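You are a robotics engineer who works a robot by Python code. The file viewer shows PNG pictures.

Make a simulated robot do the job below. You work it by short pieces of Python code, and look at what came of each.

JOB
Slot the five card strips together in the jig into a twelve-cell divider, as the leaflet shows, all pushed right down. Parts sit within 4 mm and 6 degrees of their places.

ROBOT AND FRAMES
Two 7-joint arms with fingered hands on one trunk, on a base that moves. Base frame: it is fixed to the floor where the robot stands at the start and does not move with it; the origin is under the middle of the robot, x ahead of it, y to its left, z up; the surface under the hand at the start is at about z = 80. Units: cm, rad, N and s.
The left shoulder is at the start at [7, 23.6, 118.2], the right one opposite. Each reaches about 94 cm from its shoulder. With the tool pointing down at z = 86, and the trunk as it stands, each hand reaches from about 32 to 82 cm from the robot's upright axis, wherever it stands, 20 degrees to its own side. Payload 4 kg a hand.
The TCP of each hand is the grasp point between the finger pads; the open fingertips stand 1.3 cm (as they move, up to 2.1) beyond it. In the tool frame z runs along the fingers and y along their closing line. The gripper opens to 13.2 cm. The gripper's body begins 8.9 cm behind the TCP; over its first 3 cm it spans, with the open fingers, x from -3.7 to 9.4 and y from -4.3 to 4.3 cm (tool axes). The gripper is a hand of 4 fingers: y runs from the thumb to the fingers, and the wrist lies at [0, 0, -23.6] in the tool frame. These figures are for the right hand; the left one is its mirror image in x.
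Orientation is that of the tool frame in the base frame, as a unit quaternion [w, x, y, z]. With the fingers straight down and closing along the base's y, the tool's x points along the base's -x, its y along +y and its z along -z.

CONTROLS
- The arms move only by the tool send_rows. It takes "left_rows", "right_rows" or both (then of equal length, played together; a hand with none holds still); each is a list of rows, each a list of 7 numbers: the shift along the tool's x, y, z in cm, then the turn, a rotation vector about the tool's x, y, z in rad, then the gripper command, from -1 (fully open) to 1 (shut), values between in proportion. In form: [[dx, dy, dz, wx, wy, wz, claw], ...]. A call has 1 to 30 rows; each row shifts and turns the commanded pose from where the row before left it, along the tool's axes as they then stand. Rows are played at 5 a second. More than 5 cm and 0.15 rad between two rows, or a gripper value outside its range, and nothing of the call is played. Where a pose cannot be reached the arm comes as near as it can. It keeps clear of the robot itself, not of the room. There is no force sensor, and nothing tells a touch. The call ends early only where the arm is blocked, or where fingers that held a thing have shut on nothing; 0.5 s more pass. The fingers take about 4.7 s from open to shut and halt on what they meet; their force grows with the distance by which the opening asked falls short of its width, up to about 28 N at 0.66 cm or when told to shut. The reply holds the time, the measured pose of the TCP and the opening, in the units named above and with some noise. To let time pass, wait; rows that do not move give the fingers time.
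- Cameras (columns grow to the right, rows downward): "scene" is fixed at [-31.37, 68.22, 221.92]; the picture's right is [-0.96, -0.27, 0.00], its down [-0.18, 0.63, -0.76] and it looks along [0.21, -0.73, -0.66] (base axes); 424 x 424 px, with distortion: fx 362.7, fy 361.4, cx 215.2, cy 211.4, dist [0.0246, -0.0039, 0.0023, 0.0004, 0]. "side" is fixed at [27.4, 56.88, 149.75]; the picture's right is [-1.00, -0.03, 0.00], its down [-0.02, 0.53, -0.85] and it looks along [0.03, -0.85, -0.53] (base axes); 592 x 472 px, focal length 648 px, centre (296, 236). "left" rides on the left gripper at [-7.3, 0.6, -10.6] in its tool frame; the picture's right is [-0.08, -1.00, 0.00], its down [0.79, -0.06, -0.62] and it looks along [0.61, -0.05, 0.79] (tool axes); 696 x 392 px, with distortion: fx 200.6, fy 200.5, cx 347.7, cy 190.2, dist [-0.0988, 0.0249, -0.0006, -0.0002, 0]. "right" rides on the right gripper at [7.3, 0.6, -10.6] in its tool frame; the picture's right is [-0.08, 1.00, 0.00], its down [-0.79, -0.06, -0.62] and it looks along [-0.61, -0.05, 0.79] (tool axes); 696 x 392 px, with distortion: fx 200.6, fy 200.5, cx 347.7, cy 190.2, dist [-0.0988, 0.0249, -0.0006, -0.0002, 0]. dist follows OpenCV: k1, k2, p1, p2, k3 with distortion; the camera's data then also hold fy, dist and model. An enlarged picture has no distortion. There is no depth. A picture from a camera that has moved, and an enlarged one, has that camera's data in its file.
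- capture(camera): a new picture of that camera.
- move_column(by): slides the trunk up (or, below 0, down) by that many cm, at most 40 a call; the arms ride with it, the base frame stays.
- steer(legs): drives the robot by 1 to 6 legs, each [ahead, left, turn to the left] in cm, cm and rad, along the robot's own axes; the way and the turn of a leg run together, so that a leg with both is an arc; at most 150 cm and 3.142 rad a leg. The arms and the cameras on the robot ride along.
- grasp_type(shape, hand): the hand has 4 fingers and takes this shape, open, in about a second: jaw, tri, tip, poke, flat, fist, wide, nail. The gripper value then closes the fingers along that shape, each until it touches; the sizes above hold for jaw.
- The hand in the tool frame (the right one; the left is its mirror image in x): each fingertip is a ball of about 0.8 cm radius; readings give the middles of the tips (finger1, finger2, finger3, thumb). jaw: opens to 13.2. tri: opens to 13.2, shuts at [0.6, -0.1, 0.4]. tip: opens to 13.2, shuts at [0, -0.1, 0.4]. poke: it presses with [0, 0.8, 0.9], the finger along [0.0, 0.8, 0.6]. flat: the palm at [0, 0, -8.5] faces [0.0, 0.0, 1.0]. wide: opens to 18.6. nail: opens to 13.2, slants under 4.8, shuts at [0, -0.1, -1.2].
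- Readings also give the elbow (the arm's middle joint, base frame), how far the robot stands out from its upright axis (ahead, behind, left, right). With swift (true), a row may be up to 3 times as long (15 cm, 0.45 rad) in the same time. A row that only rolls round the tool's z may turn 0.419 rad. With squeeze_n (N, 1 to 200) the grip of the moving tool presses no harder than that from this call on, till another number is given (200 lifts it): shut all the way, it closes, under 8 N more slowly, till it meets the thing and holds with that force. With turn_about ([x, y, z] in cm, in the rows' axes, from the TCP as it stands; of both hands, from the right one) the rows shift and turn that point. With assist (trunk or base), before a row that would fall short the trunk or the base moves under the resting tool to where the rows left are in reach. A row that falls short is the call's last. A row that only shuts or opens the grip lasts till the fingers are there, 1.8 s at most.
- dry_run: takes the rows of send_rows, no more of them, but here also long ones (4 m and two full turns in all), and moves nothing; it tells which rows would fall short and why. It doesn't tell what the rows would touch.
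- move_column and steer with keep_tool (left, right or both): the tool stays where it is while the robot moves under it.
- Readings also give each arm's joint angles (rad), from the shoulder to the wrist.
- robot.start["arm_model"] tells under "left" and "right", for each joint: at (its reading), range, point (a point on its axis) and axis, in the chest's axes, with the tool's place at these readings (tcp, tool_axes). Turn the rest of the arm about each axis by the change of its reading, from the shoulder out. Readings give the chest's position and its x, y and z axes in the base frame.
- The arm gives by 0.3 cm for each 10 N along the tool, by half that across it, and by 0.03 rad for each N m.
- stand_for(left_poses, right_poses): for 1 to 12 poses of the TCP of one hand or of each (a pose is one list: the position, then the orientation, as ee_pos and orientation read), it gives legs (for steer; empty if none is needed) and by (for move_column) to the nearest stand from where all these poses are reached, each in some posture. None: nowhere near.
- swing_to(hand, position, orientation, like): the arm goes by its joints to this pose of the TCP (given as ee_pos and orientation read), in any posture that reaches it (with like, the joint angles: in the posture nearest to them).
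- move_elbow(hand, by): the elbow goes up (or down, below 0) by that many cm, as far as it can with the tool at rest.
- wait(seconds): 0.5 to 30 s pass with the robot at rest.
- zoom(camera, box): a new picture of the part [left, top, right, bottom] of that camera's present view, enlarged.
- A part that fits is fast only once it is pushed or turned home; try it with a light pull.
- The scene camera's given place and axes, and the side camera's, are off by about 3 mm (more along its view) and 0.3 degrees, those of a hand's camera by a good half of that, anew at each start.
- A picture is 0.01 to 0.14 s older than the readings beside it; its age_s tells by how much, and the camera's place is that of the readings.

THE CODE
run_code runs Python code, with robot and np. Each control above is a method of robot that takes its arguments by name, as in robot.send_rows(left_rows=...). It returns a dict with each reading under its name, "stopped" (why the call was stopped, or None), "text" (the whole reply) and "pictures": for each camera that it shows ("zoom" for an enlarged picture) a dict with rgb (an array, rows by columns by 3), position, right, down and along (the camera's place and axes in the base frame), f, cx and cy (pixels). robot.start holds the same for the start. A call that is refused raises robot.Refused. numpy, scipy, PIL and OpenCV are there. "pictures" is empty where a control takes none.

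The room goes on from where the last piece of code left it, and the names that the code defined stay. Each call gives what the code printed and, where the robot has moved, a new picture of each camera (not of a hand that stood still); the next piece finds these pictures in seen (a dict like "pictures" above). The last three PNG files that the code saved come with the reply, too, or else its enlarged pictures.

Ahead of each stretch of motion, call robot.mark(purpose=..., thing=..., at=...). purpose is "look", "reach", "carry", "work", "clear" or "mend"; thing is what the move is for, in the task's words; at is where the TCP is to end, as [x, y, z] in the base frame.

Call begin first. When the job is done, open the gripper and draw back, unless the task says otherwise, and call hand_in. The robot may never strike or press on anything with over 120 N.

Request:
begin()

```text
The code runs in /workdir/runs/start0.
t: 0.0
left_ee_pos: [56.82, 6.85, 108.24]
left_orientation: [-0.001, 0.001, 1.0, 0.001]
left_finger_gap: 13.18
left_shape: jaw
left_fingertips: [[-2.35, 7.44, 0.52], [0.07, 7.46, 0.55], [2.35, 7.37, 0.51], [0.03, -7.65, 0.35]]
left_joint angles: [2.236, 0.188, -1.984, 1.37, -1.459, 0.688, -2.059]
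left_elbow: [35.09, 27.12, 138.72]
right_ee_pos: [40.67, -43.49, 104.1]
right_orientation: [0.0, 0.0, 1.0, 0.0]
right_finger_gap: 13.2
right_shape: jaw
right_fingertips: [[2.3, 7.38, 0.55], [0.06, 7.41, 0.42], [-2.27, 7.43, 0.57], [-0.04, -7.47, 0.37]]
right_joint angles: [-0.117, 2.159, 0.253, 2.046, -1.368, 0.56, 0.646]
right_elbow: [12.32, -52.0, 137.78]
trunk travel left (down, up): [-66.1, 27.9]
robot x, y, heading: [-0.3, -0.02, 0.006]
stands out: [66.8, 28.8, 35.0, 60.7]
chest position: [0.35, -0.1, 118.13]
chest axes: [[1.0, 0.0, -0.0031], [0.0, 1.0, 0.0014], [0.0031, -0.0014, 1.0]]
at 0 s; pictures: scene, right, left, side
```

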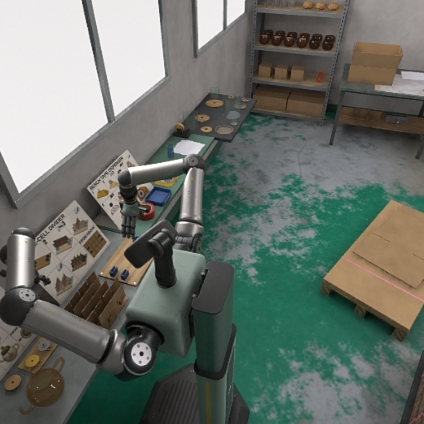

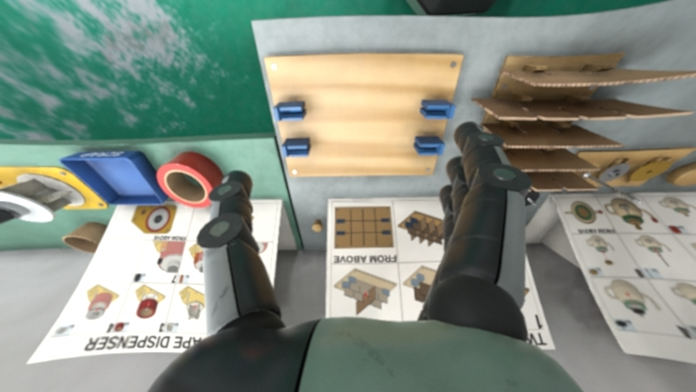

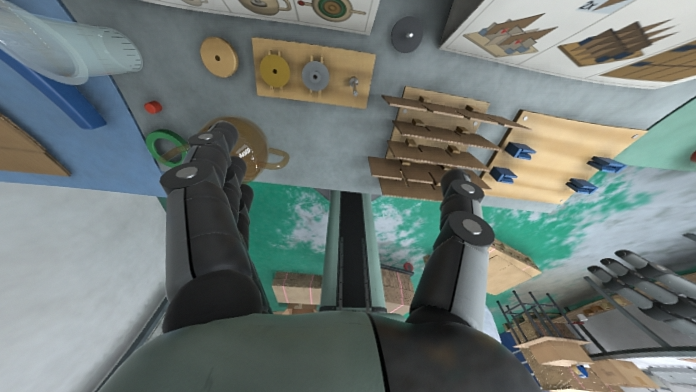

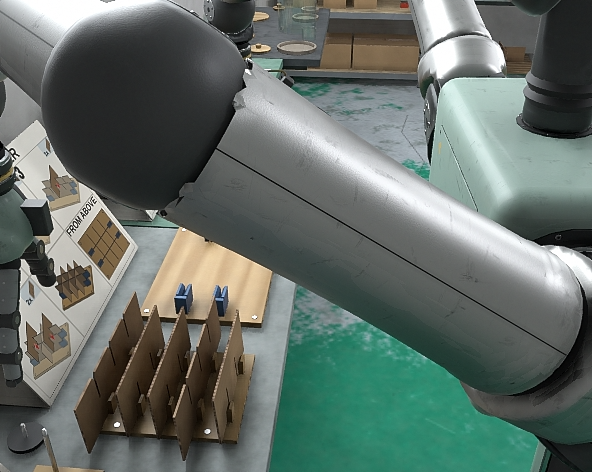

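```python
from PIL import Image
import json
print(robot.start.keys())
for k,v in robot.start['pictures'].items():
    print(k,{a:(b if a!='rgb' else b.shape) for a,b in v.items()})
def zs(cam,box,name):
    r=robot.zoom(camera=cam,box=box)
    p=r['pictures']['zoom']
    Image.fromarray(p['rgb']).save(name)
    print(p['rgb'].shape,{a:b for a,b in p.items() if a!='rgb'})
    return p
p1=zs('right',[310,180,550,330],'a.png')
p2=zs('scene',[20,190,130,300],'b.png')
p3=zs('side',[0,110,280,470],'c.png')
```

```text
dict_keys(['stopped', 'text', 't', 'left_ee_pos', 'left_orientation', 'left_finger_gap', 'left_shape', 'left_fingertips', 'left_joint angles', 'left_elbow', 'right_ee_pos', 'right_orientation', 'right_finger_gap', 'right_shape', 'right_fingertips', 'right_joint angles', 'right_elbow', 'trunk travel left (down, up)', 'robot x, y, heading', 'stands out', 'chest position', 'chest axes', 'pictures', 'arm_model'])
scene {'position': array([-31.37,  68.22, 221.92]), 'right': array([-0.9624, -0.2717,  0.    ]), 'down': array([-0.178 ,  0.6305, -0.7555]), 'along': array([ 0.2053, -0.7271, -0.6551]), 'f': 362.7, 'cx': 215.2, 'cy': 211.4, 'fy': 361.4, 'dist': array([ 0.0246, -0.0039,  0.0023,  0.0004,  0.    ]), 'model': 'radial', 'age_s': 0.031, 'rgb': (424, 424, 3)}
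right {'position': array([ 33.27, -43.  , 114.68]), 'right': array([0.0781, 0.997 , 0.0011]), 'down': array([ 0.7852, -0.0621,  0.6163]), 'along': array([ 0.6144, -0.0472, -0.7876]), 'f': 200.6, 'cx': 347.7, 'cy': 190.2, 'fy': 200.5, 'dist': array([-0.0988,  0.0249, -0.0006, -0.0002,  0.    ]), 'model': 'radial', 'age_s': 0.043, 'rgb': (392, 696, 3)}
left {'position': array([ 64.17,   7.4 , 118.94]), 'right': array([ 0.0762, -0.9971, -0.002 ]), 'down': array([-0.7846, -0.0612,  0.6169]), 'along': array([-0.6153, -0.0455, -0.787 ]), 'f': 200.6, 'cx': 347.7, 'cy': 190.2, 'fy': 200.5, 'dist': array([-0.0988,  0.0249, -0.0006, -0.0002,  0.    ]), 'model': 'radial', 'age_s': 0.041, 'rgb': (392, 696, 3)}
side {'position': array([ 27.4 ,  56.88, 149.75]), 'right': array([-0.9994, -0.0346,  0.    ]), 'down': array([-0.0183,  0.5276, -0.8493]), 'along': array([ 0.0294, -0.8488, -0.5279]), 'f': 648.4, 'cx': 296.0, 'cy': 236.0, 'age_s': 0.029, 'rgb': (472, 592, 3)}
(390, 696, 3) {'position': array([ 33.27, -43.  , 114.68]), 'right': array([0.0781, 0.997 , 0.0011]), 'down': array([ 0.7852, -0.0621,  0.6163]), 'along': array([ 0.6144, -0.0472, -0.7876]), 'f': 469.3, 'cx': 131.4, 'cy': 25.6, 'age_s': 0.043}
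(424, 424, 3) {'position': array([-31.37,  68.22, 221.92]), 'right': array([-0.9624, -0.2717,  0.    ]), 'down': array([-0.178 ,  0.6305, -0.7555]), 'along': array([ 0.2053, -0.7271, -0.6551]), 'f': 1397.1, 'cx': 749.2, 'cy': 83.2, 'age_s': 0.031}
(472, 592, 3) {'position': array([ 27.4 ,  56.88, 149.75]), 'right': array([-0.9994, -0.0346,  0.    ]), 'down': array([-0.0183,  0.5276, -0.8493]), 'along': array([ 0.0294, -0.8488, -0.5279]), 'f': 850.1, 'cx': 388.1, 'cy': 165.2, 'age_s': 0.029}
at 0 s; pictures: a.png, b.png, c.png
```

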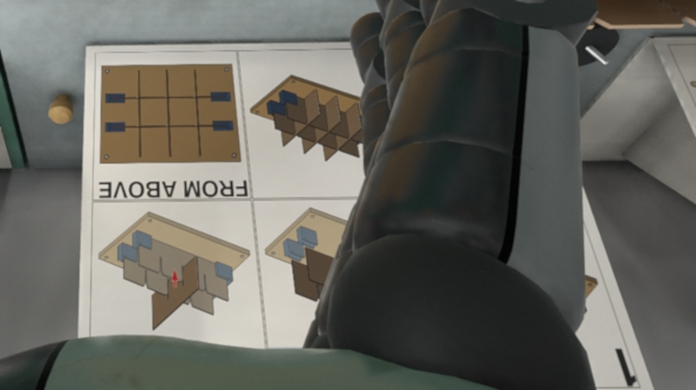

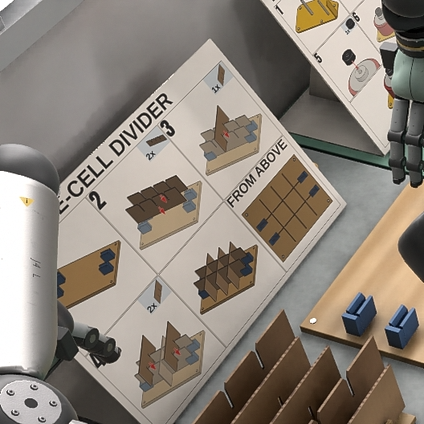

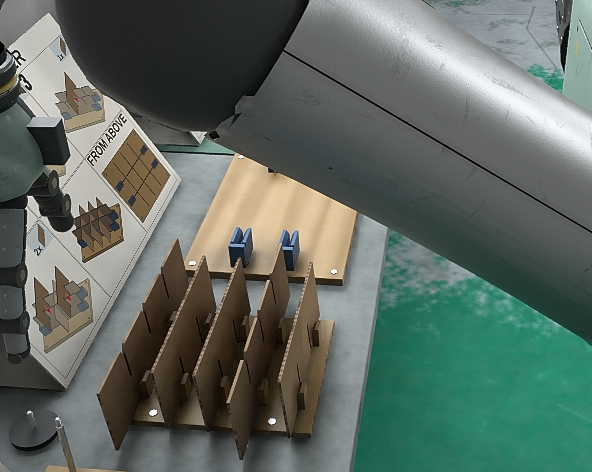

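```python
p1=zs('scene',[35,205,105,275],'a.png')
p2=zs('scene',[30,245,95,310],'b.png')
p3=zs('side',[60,270,280,470],'c.png')
```

```text
(424, 424, 3) {'position': array([-31.37,  68.22, 221.92]), 'right': array([-0.9624, -0.2717,  0.    ]), 'down': array([-0.178 ,  0.6305, -0.7555]), 'along': array([ 0.2053, -0.7271, -0.6551]), 'f': 2193.6, 'cx': 1086.2, 'cy': 39.7, 'age_s': 0.031}
(424, 424, 3) {'position': array([-31.37,  68.22, 221.92]), 'right': array([-0.9624, -0.2717,  0.    ]), 'down': array([-0.178 ,  0.6305, -0.7555]), 'along': array([ 0.2053, -0.7271, -0.6551]), 'f': 2366.4, 'cx': 1202.4, 'cy': -217.4, 'age_s': 0.031}
(472, 592, 3) {'position': array([ 27.4 ,  56.88, 149.75]), 'right': array([-0.9994, -0.0346,  0.    ]), 'down': array([-0.0183,  0.5276, -0.8493]), 'along': array([ 0.0294, -0.8488, -0.5279]), 'f': 1530.2, 'cx': 593.4, 'cy': -80.2, 'age_s': 0.029}
at 0 s; pictures: a.png, b.png, c.png
```

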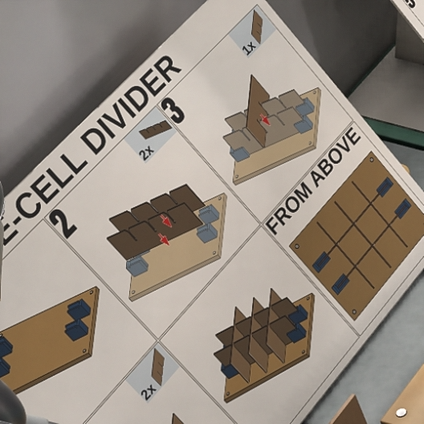

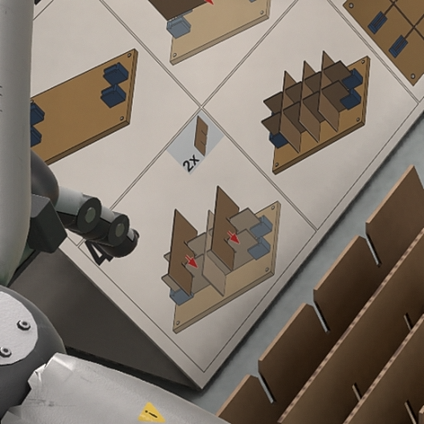

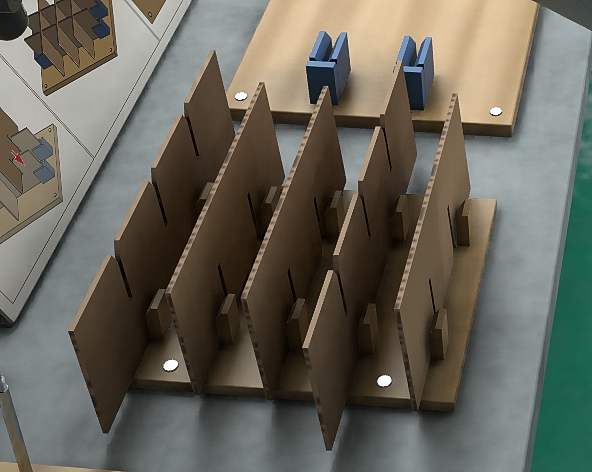

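```python
p1=zs('right',[250,35,480,195],'a.png')
p2=zs('right',[460,40,696,210],'b.png')
p3=zs('left',[355,70,545,210],'c.png')
```

```text
(390, 696, 3) {'position': array([ 33.27, -43.  , 114.68]), 'right': array([0.0781, 0.997 , 0.0011]), 'down': array([ 0.7852, -0.0621,  0.6163]), 'along': array([ 0.6144, -0.0472, -0.7876]), 'f': 448.4, 'cx': 304.1, 'cy': 378.1, 'age_s': 0.043}
(390, 696, 3) {'position': array([ 33.27, -43.  , 114.68]), 'right': array([0.0781, 0.997 , 0.0011]), 'down': array([ 0.7852, -0.0621,  0.6163]), 'along': array([ 0.6144, -0.0472, -0.7876]), 'f': 415.8, 'cx': -153.0, 'cy': 343.6, 'age_s': 0.043}
(390, 696, 3) {'position': array([ 64.17,   7.4 , 118.94]), 'right': array([ 0.0762, -0.9971, -0.002 ]), 'down': array([-0.7846, -0.0612,  0.6169]), 'along': array([-0.6153, -0.0455, -0.787 ]), 'f': 506.4, 'cx': 63.5, 'cy': 334.5, 'age_s': 0.041}
at 0 s; pictures: a.png, b.png, c.png
```

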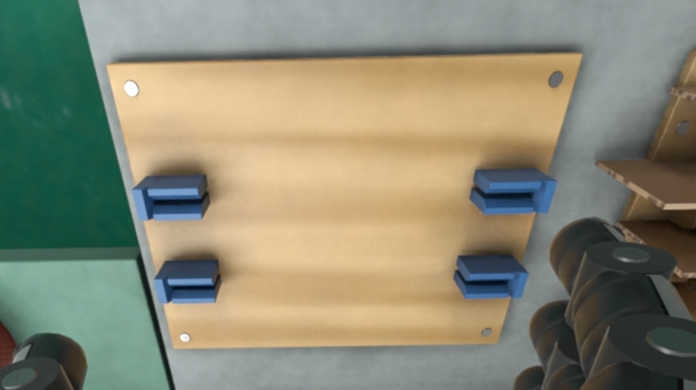

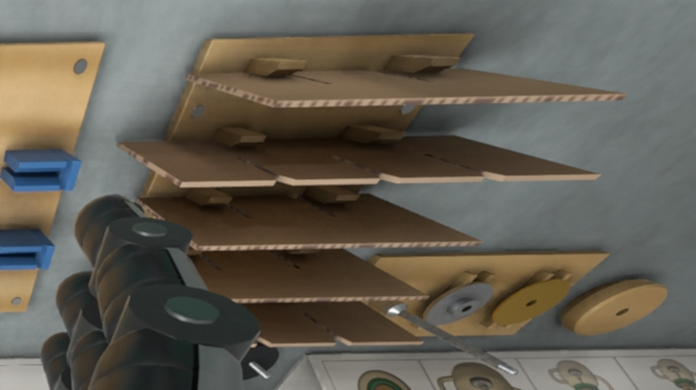

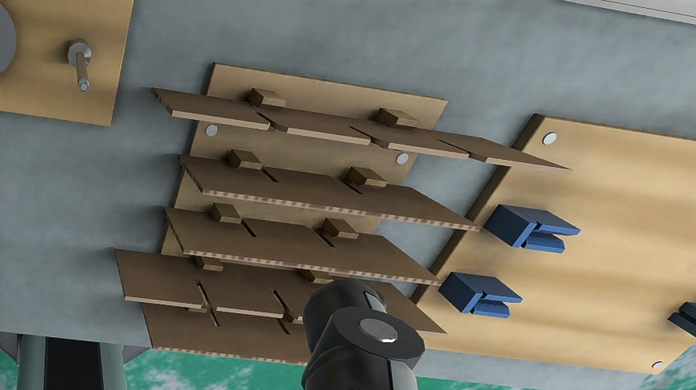

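```python
import cv2
from scipy.spatial.transform import Rotation as Rot
from scipy.optimize import least_squares
def zm(cam,box):
    return robot.zoom(camera=cam,box=[float(b) for b in box])['pictures']['zoom']
def ray(p,u,v):
    if 'dist' in p and p.get('dist') is not None:
        K=np.array([[p['f'],0,p['cx']],[0,p.get('fy',p['f']),p['cy']],[0,0,1]])
        x,y=cv2.undistortPointsIter(np.array([[[u,v]]],float),K,np.array(p['dist']),None,None,(3,100,1e-9))[0,0]
    else:
        x,y=(u-p['cx'])/p['f'],(v-p['cy'])/p['f']
    d=np.array(p['right'])*x+np.array(p['down'])*y+np.array(p['along'])
    return np.array(p['position'],float),d/np.linalg.norm(d)
def proj(p,P):
    P=np.atleast_2d(np.array(P,float))-p['position']
    x=P@p['right']/(P@p['along']); y=P@p['down']/(P@p['along'])
    if 'dist' in p and p.get('dist') is not None:
        k1,k2,p1,p2,k3=p['dist']; r2=x*x+y*y; g=1+k1*r2+k2*r2*r2+k3*r2**3
        x,y=x*g+2*p1*x*y+p2*(r2+2*x*x), y*g+p1*(r2+2*y*y)+2*p2*x*y
    return np.stack([x*p['f']+p['cx'],y*p.get('fy',p['f'])+p['cy']],1)
def onz(p,u,v,z):
    o,d=ray(p,u,v); return o+d*(z-o[2])/d[2]
def tri(obs):
    A=np.zeros((3,3));b=np.zeros(3);rs=[ray(*o) for o in obs]
    for o,d in rs:
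        M=np.eye(3)-np.outer(d,d);A+=M;b+=M@o
    X=np.linalg.solve(A,b)
    return X,[float(np.linalg.norm(np.cross(X-o,d))) for o,d in rs]
def mosaic(cam,box,scale=5):
    base=robot.capture(camera=cam)['pictures'][cam]
    H,W=base['rgb'].shape[:2]
    l,t,r,b=box
    tw,th=W/scale*0.85,H/scale*0.85
    nx=int(np.ceil((r-l)/(tw*0.8)));ny=int(np.ceil((b-t)/(th*0.8)))
    # undistorted extent
    pts=[]
    for u in np.linspace(l,r,5):
        for v in np.linspace(t,b,5):
            o,d=ray(base,u,v); pts.append([d@base['right']/(d@base['along']),d@base['down']/(d@base['along'])])
    pts=np.array(pts);F=base['f']*scale
    x0,y0=pts.min(0)*F;x1,y1=pts.max(0)*F
    w,h=int(x1-x0),int(y1-y0)
    acc=np.zeros((h,w,3));wt=np.zeros((h,w))
    for i in range(nx):
        for j in range(ny):
            cu=l+(i+.5)*(r-l)/nx;cv_=t+(j+.5)*(b-t)/ny
            bx=[max(0,cu-tw/2),max(0,cv_-th/2),min(W,cu+tw/2),min(H,cv_+th/2)]
            z=zm(cam,bx);s=F/z['f']
            M=np.array([[s,0,-z['cx']*s-x0],[0,s,-z['cy']*s-y0]])
            im=cv2.warpAffine(z['rgb'].astype(np.float32),M,(w,h),flags=cv2.INTER_LINEAR)
            hh,ww=z['rgb'].shape[:2]
            ww_=np.minimum.outer(np.minimum(np.arange(hh),np.arange(hh)[::-1]),np.minimum(np.arange(ww),np.arange(ww)[::-1])).astype(np.float32)
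            m=cv2.warpAffine(np.clip(ww_-2,0,None),M,(w,h))
            acc+=im*m[...,None];wt+=m
    img=(acc/np.maximum(wt,1e-6)[...,None]).clip(0,255).astype(np.uint8)
    return dict(rgb=img,position=z['position'],right=z['right'],down=z['down'],along=z['along'],f=F,cx=-x0,cy=-y0)
def sv(p,name): Image.fromarray(p['rgb'] if isinstance(p,dict) else p).save(name)
S0=mosaic('side',[60,220,290,465],5)
R0=mosaic('right',[255,40,696,200],3)
L0=mosaic('left',[360,80,650,210],4)
sv(S0,'a.png');sv(R0,'b.png');sv(L0,'c.png')
print(S0['rgb'].shape,R0['rgb'].shape,L0['rgb'].shape)
print(robot.start['arm_model'])
```

```text
(1225, 1150, 3) (529, 1400, 3) (576, 1272, 3)
{'left': {'at': [2.23612, 0.18884, -1.98444, 1.37078, -1.45822, 0.68783, -2.05914], 'range': [[-1.15192, 2.96706], [-0.40143, 2.56563], [-2.56563, 2.56563], [0.03491, 2.51327], [-1.46608, 1.46608], [-2.00713, 2.00713], [-3.00197, 3.00197]], 'point': [[6.63, 16.39, 0.03], [6.63, 23.72, 0.02], [14.66, 25.68, 6.36], [34.61, 27.44, 20.5], [51.58, 4.93, 20.19], [56.01, 7.26, 14.14], [56.03, 7.25, 8.64]], 'axis': [[0.0, -1.0, 0.0014], [-0.6198, 0.0011, 0.7848], [-0.7708, -0.1886, -0.6085], [0.5083, 0.3937, -0.7659], [-0.6792, -0.3636, -0.6376], [-0.4691, 0.8831, -0.0039], [-0.0049, 0.0018, 1.0]], 'slides': [False, False, False, False, False, False, False], 'tcp': [56.12, 7.22, -9.49], 'tool_axes': [[-1.0, 0.0001, -0.0049], [0.0001, 1.0, -0.0018], [0.0049, -0.0018, -1.0]]}, 'right': {'at': [-0.11711, 2.1588, 0.25237, 2.0464, -1.36764, 0.55955, 0.64647], 'range': [[-1.15192, 2.96706], [-0.40143, 2.56563], [-2.56563, 2.56563], [0.03491, 2.51327], [-1.46608, 1.46608], [-2.00713, 2.00713], [-3.00197, 3.00197]], 'point': [[6.63, -16.06, 0.07], [6.63, -23.38, 0.08], [7.29, -32.05, 5.84], [11.91, -51.82, 19.57], [37.25, -39.83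, 16.55], [39.79, -43.17, 9.92], [39.82, -43.18, 4.42]], 'axis': [[0.0, -1.0, 0.0014], [-0.9935, 0.0002, 0.1137], [0.0631, -0.8313, 0.5522], [-0.1564, 0.5383, 0.8281], [0.5074, -0.6756, 0.5349], [0.7984, 0.6021, 0.0031], [0.0055, -0.002, -1.0]], 'slides': [False, False, False, False, False, False, False], 'tcp': [39.92, -43.22, -13.71], 'tool_axes': [[-1.0, 0.0004, -0.0055], [0.0004, 1.0, -0.002], [0.0055, -0.002, -1.0]]}}
at 0 s; pictures: a.png, b.png, c.png
```

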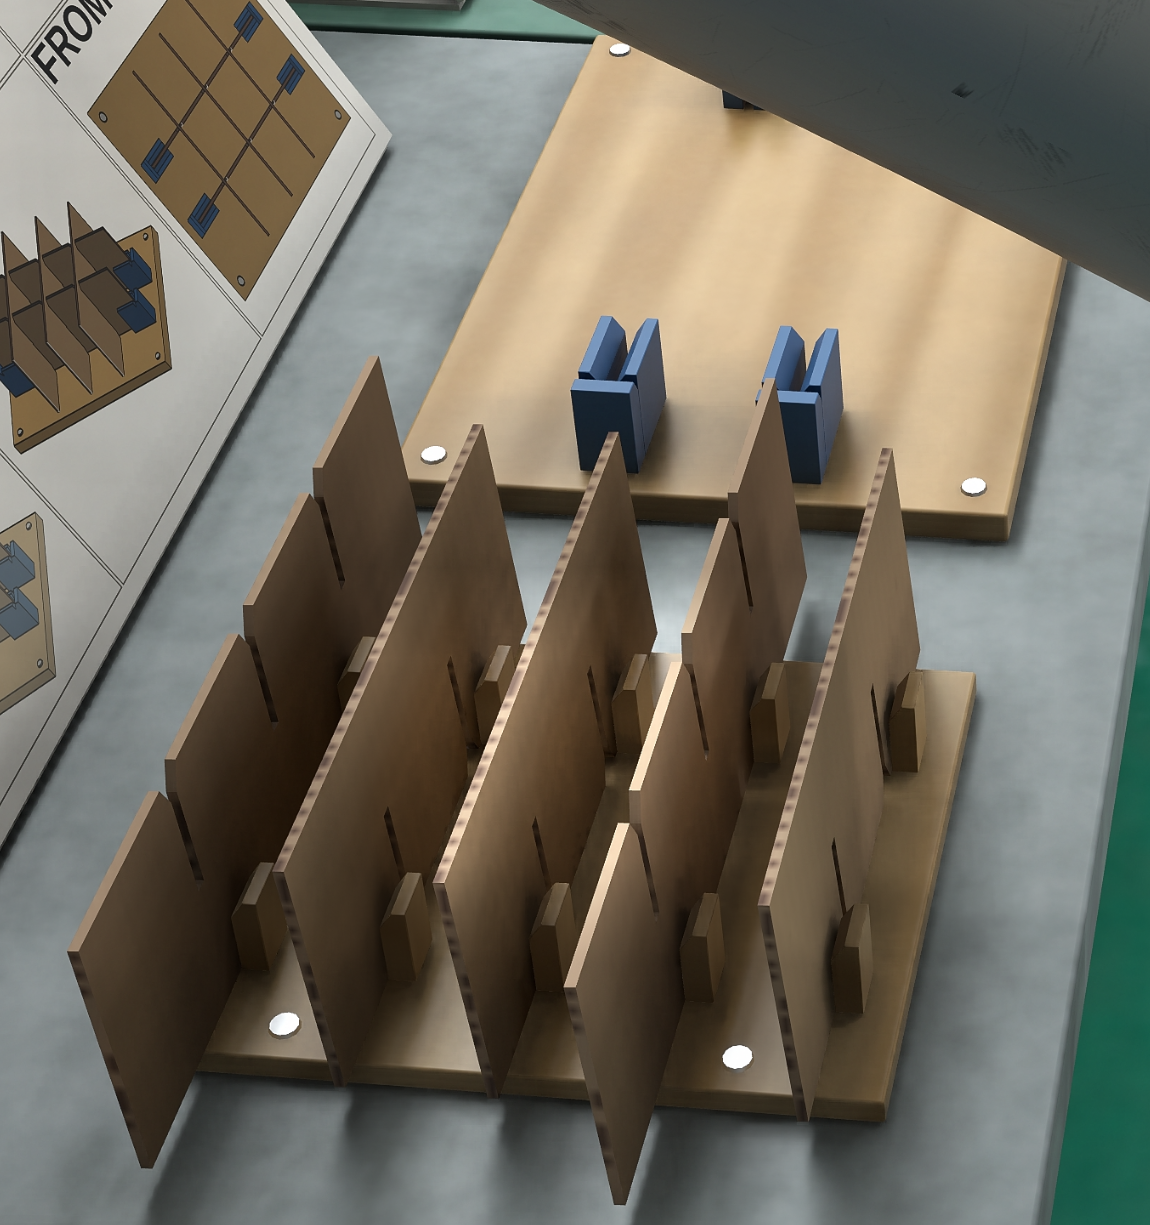

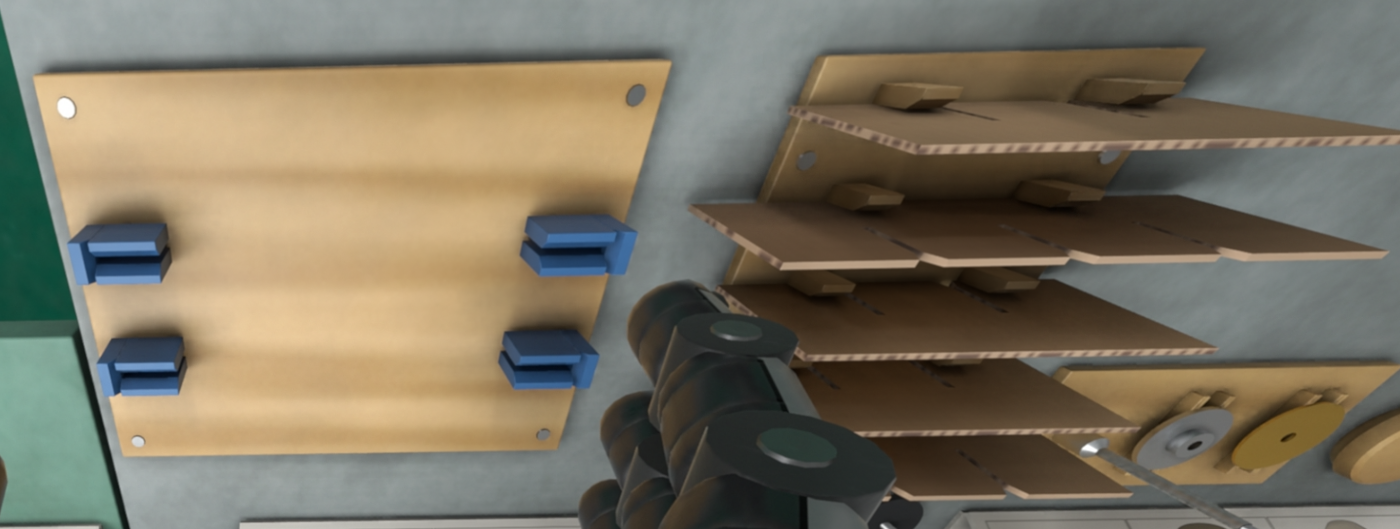

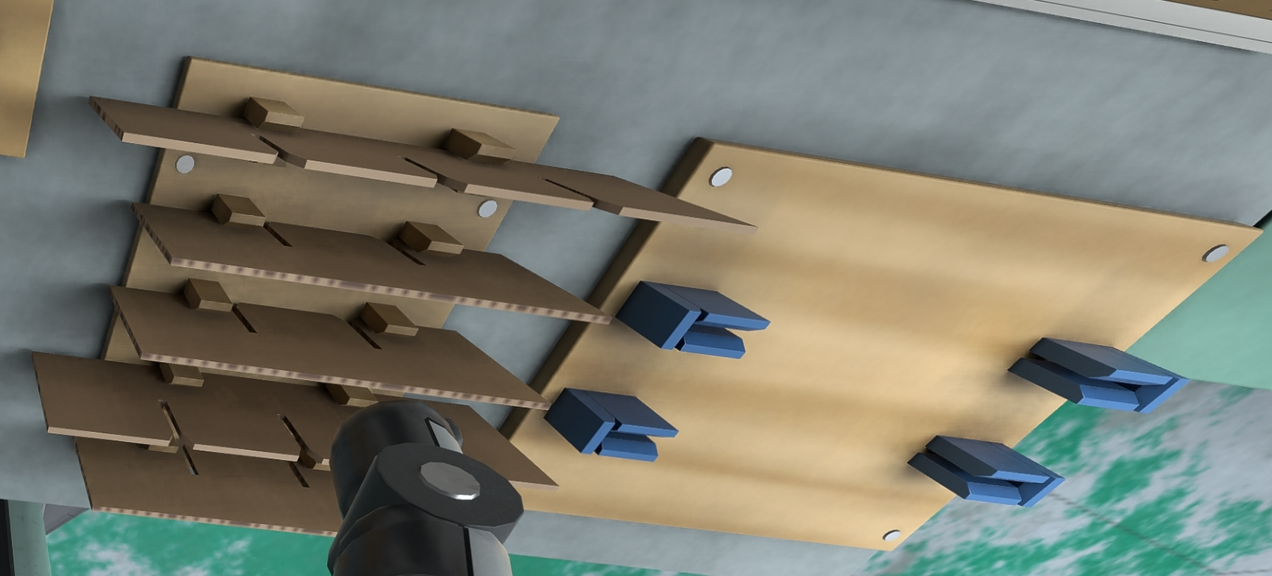

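```python
np.set_printoptions(precision=2,suppress=True,linewidth=150)
pts={
'J1':[(S0,973,486),(R0,636,95)],
'J2':[(S0,433,454),(R0,543,434),(L0,722,176)],
'J3':[(S0,620,48),(R0,138,441),(L0,1217,253)],
'J4':[(R0,66,107),(L0,892,536)],
'K1':[(S0,284,1023),(L0,185,163)],
'K3':[(S0,737,1056),(R0,1108,156)],
'A+':[(S0,74,952),(L0,124,138),(R0,1131,495)],
'A-':[(S0,376,357),(L0,755,229)],
'B+':[(S0,280,870),(L0,171,262),(R0,1137,430)],
'B-':[(S0,478,425),(L0,610,321)],
'C+':[(S0,440,883),(L0,141,357),(R0,1215,350)],
'C-':[(S0,613,432),(L0,548,408),(R0,803,358)],
'D+':[(S0,571,987),(L0,48,431),(R0,1384,254)],
'D-':[(S0,770,379),(L0,556,487),(R0,781,265)],
'E+':[(S0,764,905),(L0,93,509)],
'E-':[(S0,887,449),(R0,915,151)],
'Ab+':[(S0,147,1167),(L0,91,100)],
'Db+':[(S0,620,1204),(L0,33,354)],
}
for k,o in pts.items():
    X,e=tri(o);print(k,X,np.array(e))
```

```text
J1 [ 37.13 -27.49  81.18] [0.1 0.1]
J2 [ 55.53 -28.59  81.18] [0.09 0.04 0.08]
J3 [ 53.96 -55.09  81.15] [0.14 0.08 0.16]
J4 [ 35.37 -54.03  81.07] [0.08 0.08]
K1 [54.07 -4.03 80.93] [0. 0.]
K3 [41.49 -3.36 80.86] [0.01 0.01]
A+ [56.88  0.77 88.8 ] [0.07 0.06 0.06]
A- [ 55.42 -23.95  88.72] [0.01 0.01]
B+ [52.5  -2.08 88.81] [0.02 0.05 0.07]
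B- [ 51.41 -20.49  88.88] [0.04 0.04]
C+ [48.28 -1.82 88.78] [0.04 0.05 0.02]
C- [ 47.21 -20.43  88.72] [0.09 0.14 0.09]
D+ [44.26  1.53 88.8 ] [0.04 0.05 0.03]
D- [ 42.84 -23.23  88.69] [0.08 0.06 0.05]
E+ [39.91 -1.3  88.85] [0.05 0.05]
E- [ 38.87 -19.94  88.67] [0.03 0.03]
Ab+ [56.37  0.75 80.79] [0.05 0.05]
Db+ [43.78  1.54 80.83] [0.04 0.04]
at 0 s; pictures: none, as the robot has not moved
```

```python
R1=mosaic('right',[262,85,470,170],6)
L1=mosaic('left',[480,130,635,205],6)
S1=mosaic('side',[165,272,240,325],10)
sv(R1,'a.png');sv(L1,'b.png');sv(S1,'c.png')
print(R1['rgb'].shape,L1['rgb'].shape,S1['rgb'].shape)
C0=mosaic('scene',[60,190,170,335],6)
```

```text
(548, 1316, 3) (499, 1071, 3) (530, 750, 3)
at 0 s; pictures: a.png, b.png, c.png
```

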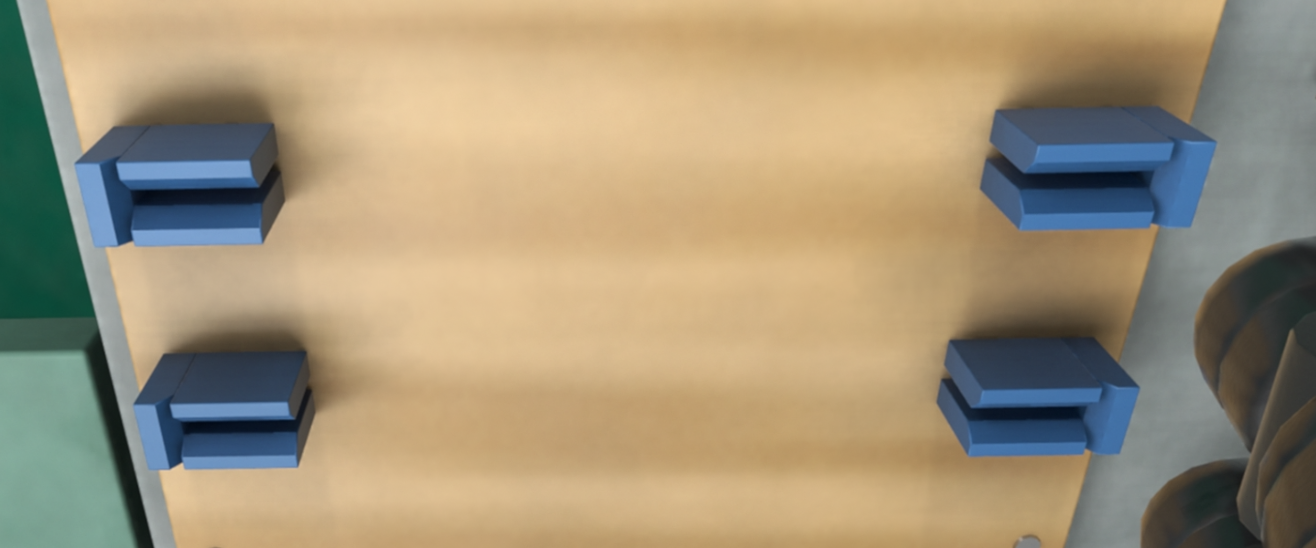

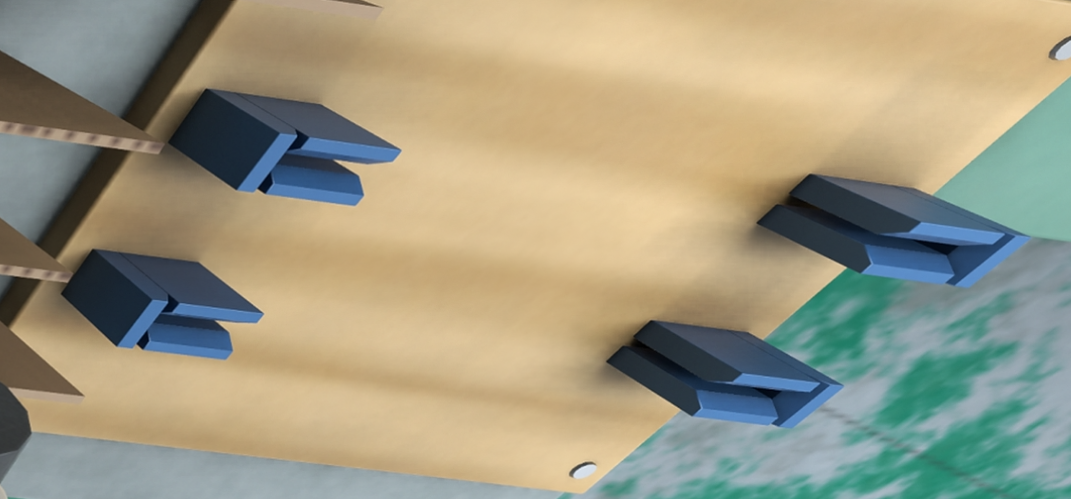

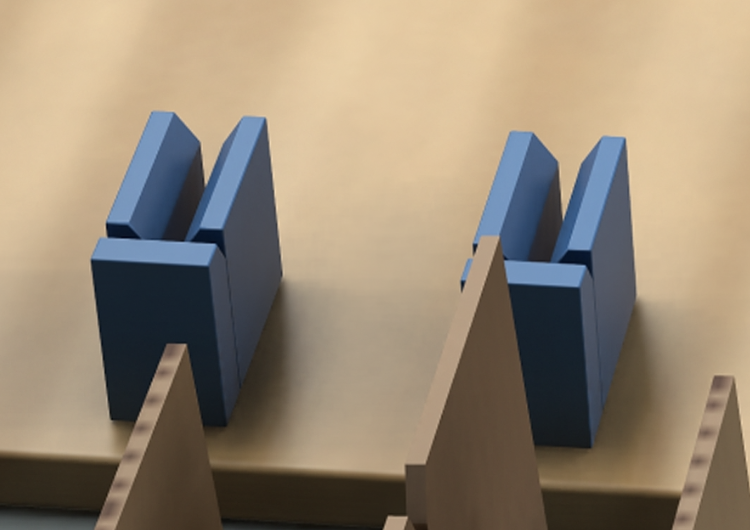

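```python
pts={
'far+ endwall top outer far':[(S1,91,261),(L1,281,133),(R1,1119,454)],
'far+ endwall top outer near':[(S1,209,266),(L1,238,191),(R1,1139,387)],
'far+ side top inner-end far':[(S1,153,111),(L1,401,150),(R1,969,456)],
'far+ side top inner-end near':[(S1,266,118),(L1,357,206),(R1,983,390)],
'far+ endwall bot far':[(S1,110,419),(L1,206,89)],
'far+ endwall bot near':[(S1,226,427),(L1,169,143),(R1,1094,337)],
'near+ endwall top near':[(S1,580,286),(L1,117,347),(R1,1216,141)],
'near+ endwall top far':[(S1,461,281),(L1,153,299),(R1,1191,226)],
'near+ side far':[(S1,511,131),(L1,264,313),(R1,1019,230)],
'near+ side near':[(S1,626,137),(L1,227,360),(R1,1037,146)],
'far- endwall top far':[(L1,1029,237),(R1,148,469)],
'far- endwall top near':[(L1,968,288),(R1,134,405)],
'far- side far':[(L1,921,222),(R1,298,467)],
'far- side near':[(L1,861,274),(R1,290,402)],
'near- endwall top far':[(L1,844,385),(R1,93,247)],
'near- endwall top near':[(L1,793,429),(R1,76,163)],
'near- side far':[(L1,743,374),(R1,262,244)],
'near- side near':[(L1,693,417),(R1,250,160)],
'near- side bot near':[(L1,606,362),(R1,274,124)],
}
yaw=np.radians(-3.35)
U=np.array([np.cos(yaw),np.sin(yaw),0]);V=np.array([-np.sin(yaw),np.cos(yaw),0]);Z=np.array([0,0,1.])
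B=np.array([U,V,Z])
for k,o in pts.items():
    X,e=tri(o);print(k,X,B@X,np.array(e))
sv(C0,'a.png')
for u,v in [(390,150),(0,880)]: print(onz(S0,u,v,79.8))
for u,v in [(130,224),(200,228),(200,143),(205,215),(107,223),(220,229),(173,112),(244,117)]: print(B@onz(S1,u,v,85.1))
for u,v in [(407,464),(426,465),(480,236),(499,237),(715,376),(734,377)]: print(B@onz(S1,u,v,88.8))
```

```text
far+ endwall top outer far [ 50.43 -27.97  84.51] [ 51.98 -24.97  84.51] [0.07 0.08 0.04]
far+ endwall top outer near [ 48.43 -27.87  84.53] [ 49.98 -24.99  84.53] [0.09 0.09 0.04]
far+ side top inner-end far [ 50.17 -32.12  84.51] [ 51.96 -29.14  84.51] [0.07 0.1  0.05]
far+ side top inner-end near [ 48.2  -32.03  84.51] [ 49.99 -29.16  84.51] [0.09 0.09 0.04]
far+ endwall bot far [ 50.41 -27.67  81.42] [ 51.95 -24.68  81.42] [0.03 0.03]
far+ endwall bot near [ 48.44 -27.85  81.16] [ 49.98 -24.97  81.16] [0.09 0.09 0.04]
near+ endwall top near [ 42.23 -27.48  84.53] [ 43.76 -24.97  84.53] [0.09 0.07 0.05]
near+ endwall top far [ 44.22 -27.58  84.52] [ 45.76 -24.95  84.52] [0.07 0.05 0.04]
near+ side far [ 43.97 -31.77  84.49] [ 45.75 -29.15  84.49] [0.08 0.09 0.05]
near+ side near [ 41.99 -31.68  84.51] [ 43.77 -29.17  84.51] [0.09 0.09 0.05]
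far- endwall top far [ 48.71 -55.11  84.4 ] [ 51.85 -52.17  84.4 ] [0.12 0.12]
far- endwall top near [ 46.75 -54.93  84.47] [ 49.88 -52.11  84.47] [0.11 0.11]
far- side far [ 48.98 -50.89  84.46] [ 51.87 -47.94  84.46] [0.09 0.09]
far- side near [ 47.   -50.7   84.51] [ 49.88 -47.87  84.51] [0.08 0.08]
near- endwall top far [ 42.51 -54.79  84.36] [ 45.64 -52.21  84.36] [0.11 0.11]
near- endwall top near [ 40.52 -54.56  84.48] [ 43.64 -52.1   84.48] [0.07 0.07]
near- side far [ 42.76 -50.54  84.46] [ 45.64 -47.95  84.46] [0.09 0.09]
near- side near [ 40.77 -50.39  84.48] [ 43.65 -47.93  84.48] [0.08 0.08]
near- side bot near [ 40.78 -50.4   81.07] [ 43.66 -47.93  81.07] [0.09 0.09]
[ 62.3  -49.28  79.8 ]
[ 64.27 -10.09  79.8 ]
[ 51.39 -25.2   85.1 ]
[ 50.21 -25.2   85.1 ]
[ 50.77 -27.52  85.1 ]
[ 50.21 -25.56  85.1 ]
[ 51.77 -25.19  85.1 ]
[ 49.88 -25.21  85.1 ]
[ 51.44 -28.34  85.1 ]
[ 50.21 -28.31  85.1 ]
[ 44.29 -15.04  88.8 ]
[ 44.01 -15.04  88.8 ]
[ 44.34 -20.62  88.8 ]
[ 44.04 -20.62  88.8 ]
[ 40.11 -17.52  88.8 ]
[ 39.83 -17.52  88.8 ]
at 0 s; pictures: a.png
```

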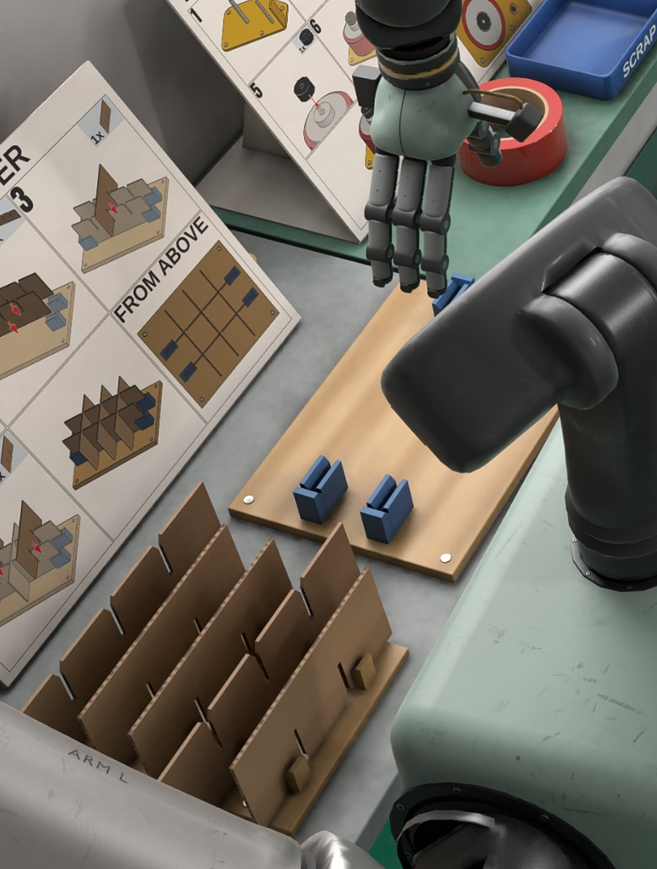

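```python
from scipy.spatial.transform import Slerp
from scipy.interpolate import CubicSpline, PchipInterpolator
def q2R(q): return Rot.from_quat([q[1],q[2],q[3],q[0]])
def R2q(R): x,y,z,w=R.as_quat(); return [w,x,y,z]
def meas(n=6,hand='right'):
    P=[];Q=[];T=[];G=[]
    for i in range(n):
        r=robot.capture(camera='scene')
        if hand+'_ee_pos' not in r: return None
        P.append(r[hand+'_ee_pos']);Q.append(q2R(r[hand+'_orientation']).as_quat());T.append(r[hand+'_fingertips']);G.append(r[hand+'_finger_gap'])
    return np.mean(P,0),Rot.from_quat(Q).mean(),np.mean(T,0),np.mean(G),np.std(P,0)
r=robot.capture(camera='scene');print(r.keys(), r['text'])
print(meas())
def Rdown(a):
    # a: heading (deg) relative to start orientation (tool x = -X)
    return Rot.from_euler('z',a,degrees=True)*Rot.from_matrix(np.diag([-1.,1,-1]))
def gval(gap): return float(np.clip(1-2*gap/13.2,-1,1))
def W(u,v,z): return u*U+v*V+z*Z
def mkrows(p0,R0_,poses):
    rows=[];p,R=np.array(p0,float),R0_
    for (p1,R1_,g) in poses:
        d=R.inv().apply(np.array(p1)-p);w=(R.inv()*R1_).as_rotvec()
        rows.append([float(x) for x in (*d,*w,g)]);p,R=np.array(p1,float),R1_
    return rows
cmd=[np.array(robot.start['right_ee_pos']),q2R(robot.start['right_orientation'])]
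Rp=Rdown(90-3.35)
seq=[(W(43.75,-9.45,93),Rp,0.6),(W(43.75,-9.45,87.5),Rp,0.6),(W(43.75,-9.45,97),Rp,0.6),(W(44.7,-39.7,97),Rp,0.6),(W(44.7,-39.7,87.5),Rp,0.6),
(W(56.4,-9.45,97),Rp,0.6),(W(56.4,-9.45,87.5),Rp,0.6),(W(56.4,-9.45,97),Rp,0.6),(W(50.9,-39.7,97),Rp,0.6),(W(50.9,-39.7,87.5),Rp,0.6),
(W(39.5,-8.3,97),Rp,0.6),(W(39.5,-8.3,87.5),Rp,0.6),(W(39.5,-8.3,99),Rp,0.6),(W(47.8,-38.5,99),Rdown(-3.6),0.6),(W(47.8,-38.5,88),Rdown(-3.6),0.6)]
print(robot.dry_run(right_rows=mkrows(*cmd,seq))['text'])
```

```text
dict_keys(['stopped', 'text', 'taken', 'pictures']) taken
None
right hand would fall short: row 1, 2, 3, 6, 7, 8, 9, 11, 12, 13 (row 1: joint 1, 2 at its end (1 is at the shoulder); short by 1.0 cm and 0.035 rad; another posture of the arm reaches the last pose; with assist the robot looks for a place from which the rows are in reach)
right fingertips at the last pose, as now bent (base frame): [[43.4, -33.6, 87.6], [45.7, -33.8, 87.6], [48.0, -33.9, 87.6], [44.8, -48.6, 87.7]]
at 0 s; pictures: scene, side
```

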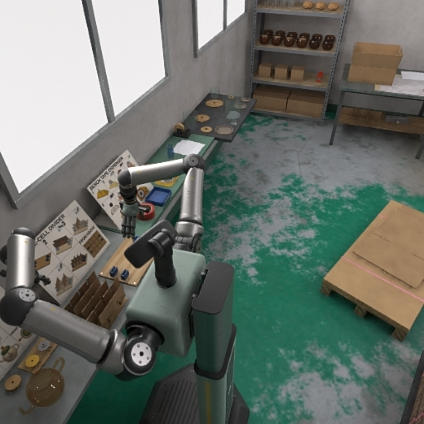

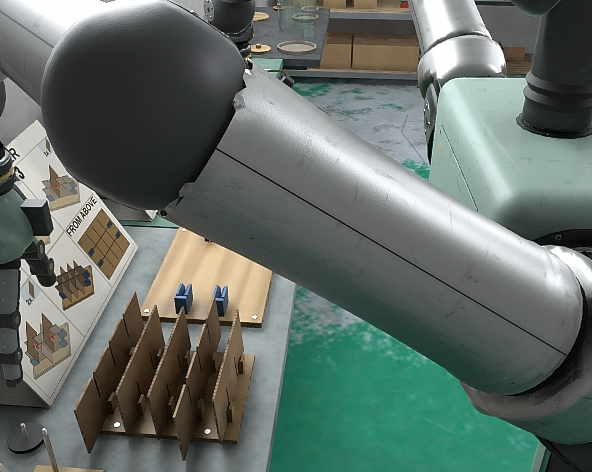

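```python
AM=robot.start['arm_model']
chest=np.array(robot.start['chest position']);CA=np.array(robot.start['chest axes']).T
def fk(q,hand='right',ch=None,pts=False):
    m=AM[hand];ch=chest if ch is None else ch
    R=np.eye(3);t=np.zeros(3);P=[]
    for i in range(7):
        a=np.array(m['axis'][i]);a=a/np.linalg.norm(a);p=np.array(m['point'][i])
        P.append(ch+CA@(R@p+t))
        Ri=Rot.from_rotvec(a*(q[i]-m['at'][i])).as_matrix()
        t=R@(p-Ri@p)+t;R=R@Ri
    tcp=ch+CA@(R@np.array(m['tcp'])+t);T=CA@R@np.array(m['tool_axes']).T
    return (tcp,T,np.array(P)) if pts else (tcp,T)
print(fk(robot.start['right_joint angles']))
rng_=np.array(AM['right']['range'])
def ik(p,R,q0,hand='right',ch=None,w=0.01):
    Rm=R.as_matrix()
    def f(q):
        t,T=fk(q,hand,ch);return np.r_[t-p,30*Rot.from_matrix(T@Rm.T).as_rotvec(),w*(q-q0)]
    s=least_squares(f,np.clip(q0,rng_[:,0]+1e-3,rng_[:,1]-1e-3),bounds=(rng_[:,0],rng_[:,1]),max_nfev=60)
    return s.x,np.linalg.norm(s.fun[:6])
rs=np.random.RandomState(0)
for name,p,R in [('D',W(43.75,-9.45,87.5),Rp),('Eup',W(39.5,-8.3,98),Rp),('Aup',W(56.4,-9.45,97),Rp),('jig',W(44.7,-39.7,87.5),Rp),('jigup',W(47.8,-38.5,98),Rp)]:
    sol=[]
    for k in range(25):
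        q,e=ik(p,R,rs.uniform(rng_[:,0],rng_[:,1]))
        if e<0.05: sol.append(q)
    print(name,p)
    for q in sorted(sol,key=lambda q:q[2])[::2]: print('  ',q,fk(q,pts=True)[2][3],round(float(np.min(np.minimum(q-rng_[:,0],rng_[:,1]-q))),2))
print(robot.stand_for(right_poses=[list(map(float,[*p,*R2q(R)])) for p,R,g in seq[1:13]]))
```

```text
(array([ 40.24, -43.3 , 104.27]), array([[-1.,  0.,  0.],
       [ 0.,  1., -0.],
       [-0., -0., -1.]]))
D [ 43.12 -11.99  87.5 ]
   [ 1.7   0.57 -1.7   2.09 -1.47  0.06  0.  ] [ 37.71 -39.59 121.7 ] 0.0
   [ 1.7   0.57 -1.7   2.09 -1.47  0.06  0.  ] [ 37.71 -39.59 121.7 ] 0.0
   [ 1.7   0.57 -1.7   2.09 -1.47  0.06  0.  ] [ 37.71 -39.59 121.7 ] 0.0
Eup [ 38.95 -10.59  98.  ]
   [ 1.99  0.55 -1.64  2.24 -1.47  0.37  0.18] [ 35.6  -39.08 130.56] 0.0
Aup [ 55.75 -12.73  97.  ]
   [ 2.02  0.41 -1.94  1.6  -1.38  0.4  -0.36] [ 37.23 -34.61 131.48] 0.09
jig [ 42.3  -42.24  87.5 ]
   [ 2.01  1.31 -2.07  2.   -1.46  0.07 -0.85] [ 17.99 -56.38 121.74] 0.0
   [ 2.01  1.32 -2.06  2.   -1.47  0.07 -0.85] [ 17.99 -56.39 121.67] 0.0
   [-0.51  2.51 -0.14  2.09 -0.48  0.34 -0.59] [ 23.41 -44.21 140.89] 0.05
   [-0.52  2.23  0.1   2.07 -0.87  0.27 -0.71] [ 20.3  -50.8  135.27] 0.34
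   [-0.61  2.04  0.35  2.04 -1.13  0.2  -0.78] [ 18.86 -54.05 130.02] 0.34
   [ 2.08 -0.23  2.14  2.06  0.96  0.25 -0.13] [ 37.84 -17.97 133.45] 0.17
   [ 2.42  0.09  2.57  2.09  0.33  0.36 -0.32] [ 31.83 -28.17 142.18] 0.0
jigup [ 45.47 -41.23  98.  ]
   [ 2.59  1.04 -2.57  1.94 -1.36  0.4  -0.81] [ 19.2  -52.57 133.03] 0.0
   [ 2.48  1.1  -2.4   1.92 -1.47  0.35 -0.83] [ 19.58 -53.5  130.67] 0.0
   [ 2.48  1.1  -2.4   1.92 -1.47  0.35 -0.83] [ 19.58 -53.5  130.67] 0.0
   [-0.33  2.54 -0.02  2.01 -0.69  0.6  -0.62] [ 19.35 -43.07 144.23] 0.02
   [ 1.97 -0.38  1.69  1.92  1.47  0.35  0.09] [ 38.   -13.56 130.65] 0.0
   [ 2.58 -0.06  2.49  2.02  0.47  0.63 -0.21] [ 27.57 -23.33 146.31] 0.08
{'stopped': None, 'text': 'legs: []\nby: 0.0', 'legs': [], 'by': 0.0, 'pictures': {}}
at 0 s; pictures: scene, side
```

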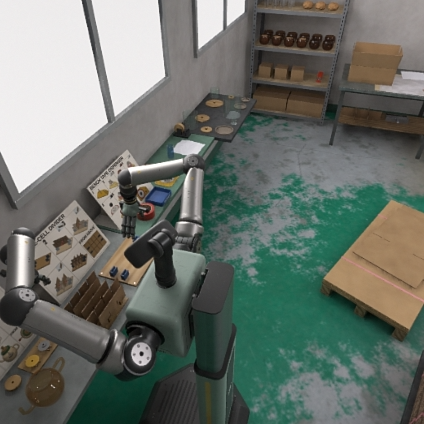

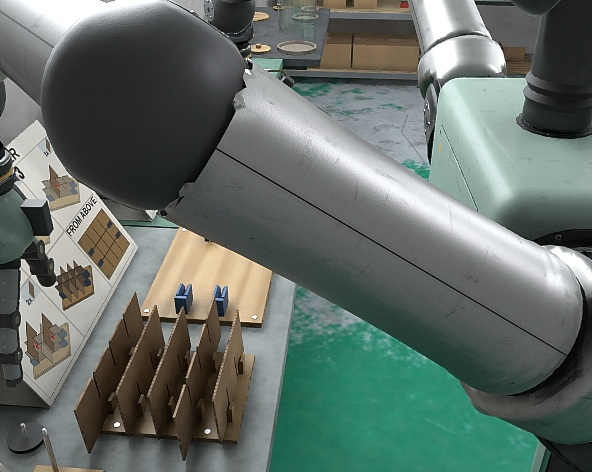

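```python
from scipy.optimize import minimize
def margin(p,R,q0,ch):
    Rm=R.as_matrix()
    def ce(x):
        t,T=fk(x[:7],'right',ch);return np.r_[(t-p)/30,Rot.from_matrix(T@Rm.T).as_rotvec()]
    s=minimize(lambda x:-x[7],np.r_[q0,0],constraints=[{'type':'eq','fun':ce},{'type':'ineq','fun':lambda x:np.r_[x[:7]-rng_[:,0]-x[7],rng_[:,1]-x[:7]-x[7]]}],method='SLSQP',options={'maxiter':40,'ftol':1e-4})
    return s.x[7],s.x[:7]
tests=[W(39.5,-8.3,87.5),W(39.5,-8.3,97),W(56.4,-9.45,87.5),W(56.4,-9.45,97),W(44.7,-39.7,87.5),W(50.9,-39.7,87.5),W(50.9,-39.7,95),W(47.8,-44.8,97),W(47.8,-44.8,88)]
for nm,q0 in [('F1',np.array([-0.8,2.3,0.2,2.05,-1,0.3,-0.5])),('F2',np.array([2.1,0.7,-2.1,2,-1.2,0.2,-0.4]))]:
    for d in [(0,0,-15),(0,0,-8),(0,0,0),(0,0,8),(0,0,15)]:
        print(nm,d,np.array([margin(p,Rp,q0,chest+d)[0] for p in tests]))
```

```text
F1 (0, 0, -15) [-0.02 -0.05 -0.16 -0.25  0.29  0.25  0.15  0.14  0.28]
F1 (0, 0, -8) [-0.03 -0.02 -0.14 -0.18  0.37  0.33  0.25  0.25  0.36]
F1 (0, 0, 0) [-0.08 -0.02 -0.16 -0.14  0.45  0.37  0.33  0.35  0.45]
F1 (0, 0, 8) [-0.16 -0.07 -0.22 -0.15  0.36  0.23  0.37  0.44  0.36]
F1 (0, 0, 15) [-0.25 -0.13 -0.3  -0.2   0.15  0.06  0.24  0.41  0.14]
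F2 (0, 0, -15) [ 0.28  0.32  0.33  0.26 -0.03  0.04 -0.03 -0.13 -0.06]
F2 (0, 0, -8) [ 0.25  0.3   0.36  0.32  0.03  0.11  0.04 -0.07  0.01]
F2 (0, 0, 0) [0.27 0.25 0.38 0.35 0.13 0.2  0.11 0.   0.12]
F2 (0, 0, 8) [0.36 0.26 0.41 0.38 0.27 0.31 0.21 0.11 0.26]
F2 (0, 0, 15) [0.42 0.32 0.43 0.4  0.4  0.41 0.3  0.23 0.4 ]
at 0 s; pictures: none, as the robot has not moved
```

```python
def show(r):
    global last
    last=r
    R=q2R(r['right_orientation'])
    print('t',r['t'],'stopped',r['stopped'],'pos',r['right_ee_pos'],'uvz',B@np.array(r['right_ee_pos']),'rot(deg)',(R*Rdown(0).inv()).as_euler('xyz',degrees=True),'gap',r['right_finger_gap'])
    print(' tips',r['right_fingertips'],'q',r['right_joint angles'],'chest',r['chest position'],r['robot x, y, heading'])
ph=W(43.75,-9.45,103)
mg,ql=margin(ph,Rp,np.array([2.1,0.7,-2.1,2,-1.2,0.2,-0.4]),chest+[0,0,14]);print(mg,ql)
robot.mark(purpose='reach',thing='first long card strip',at=[float(x) for x in W(43.75,-9.45,87.5)])
r=robot.move_column(by=14);show(r)
R2=mosaic('right',[270,40,640,170],4);L2=mosaic('left',[360,60,600,180],5)
r=robot.swing_to(hand='right',position=[float(x) for x in ph],orientation=[float(x) for x in R2q(Rp)],like=[float(x) for x in ql]);show(r);print(r['text'])
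```

```text
0.38063579289468585 [ 2.08  0.47 -2.12  2.13 -1.09  0.23  0.08]
t 2.2 stopped None pos [40.72, -43.56, 118.08] uvz [ 43.2  -41.11 118.08] rot(deg) [0.11 0.11 0.  ] gap 13.2
 tips [[2.3, 7.38, 0.55], [0.06, 7.41, 0.42], [-2.27, 7.43, 0.57], [-0.04, -7.47, 0.37]] q [-0.117, 2.159, 0.25, 2.047, -1.365, 0.56, 0.648] chest [0.47, -0.35, 132.11] [-0.3, -0.02, 0.006]
t 8.1 stopped None pos [43.12, -12.01, 102.94] uvz [ 43.75  -9.47 102.94] rot(deg) [-0.08 -0.08 86.35] gap 13.2
 tips [[2.3, 7.38, 0.55], [0.06, 7.41, 0.42], [-2.27, 7.43, 0.57], [-0.04, -7.47, 0.37]] q [2.058, 0.483, -2.084, 2.149, -1.115, 0.209, 0.094] chest [0.48, -0.07, 132.24] [-0.3, -0.02, 0.006]
t: 8.1
left_ee_pos: [56.91, 7.05, 122.31]
left_orientation: [-0.001, 0.001, 1.0, 0.001]
left_finger_gap: 13.18
left_shape: jaw
left_fingertips: [[-2.35, 7.44, 0.52], [0.07, 7.46, 0.55], [2.35, 7.37, 0.51], [0.03, -7.65, 0.35]]
left_joint angles: [2.238, 0.188, -1.983, 1.374, -1.459, 0.688, -2.056]
left_elbow: [35.03, 27.22, 152.56]
right_ee_pos: [43.12, -12.01, 102.94]
right_orientation: [0.001, -0.684, 0.729, 0.0]
right_finger_gap: 13.2
right_shape: jaw
right_fingertips: [[2.3, 7.38, 0.55], [0.06, 7.41, 0.42], [-2.27, 7.43, 0.57], [-0.04, -7.47, 0.37]]
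right_joint angles: [2.058, 0.483, -2.084, 2.149, -1.115, 0.209, 0.094]
right_elbow: [36.03, -37.36, 145.76]
trunk travel left (down, up): [-80.1, 13.9]
robot x, y, heading: [-0.3, -0.02, 0.006]
stands out: [66.9, 28.8, 35.1, 45.0]
chest position: [0.48, -0.07, 132.24]
chest axes: [[1.0, 0.0, -0.0038], [0.0, 1.0, 0.0004], [0.0038, -0.0004, 1.0]]
at 8 s; pictures: scene, right, left, side, 091_zoom.png, 092_zoom.png, 093_zoom.png
```

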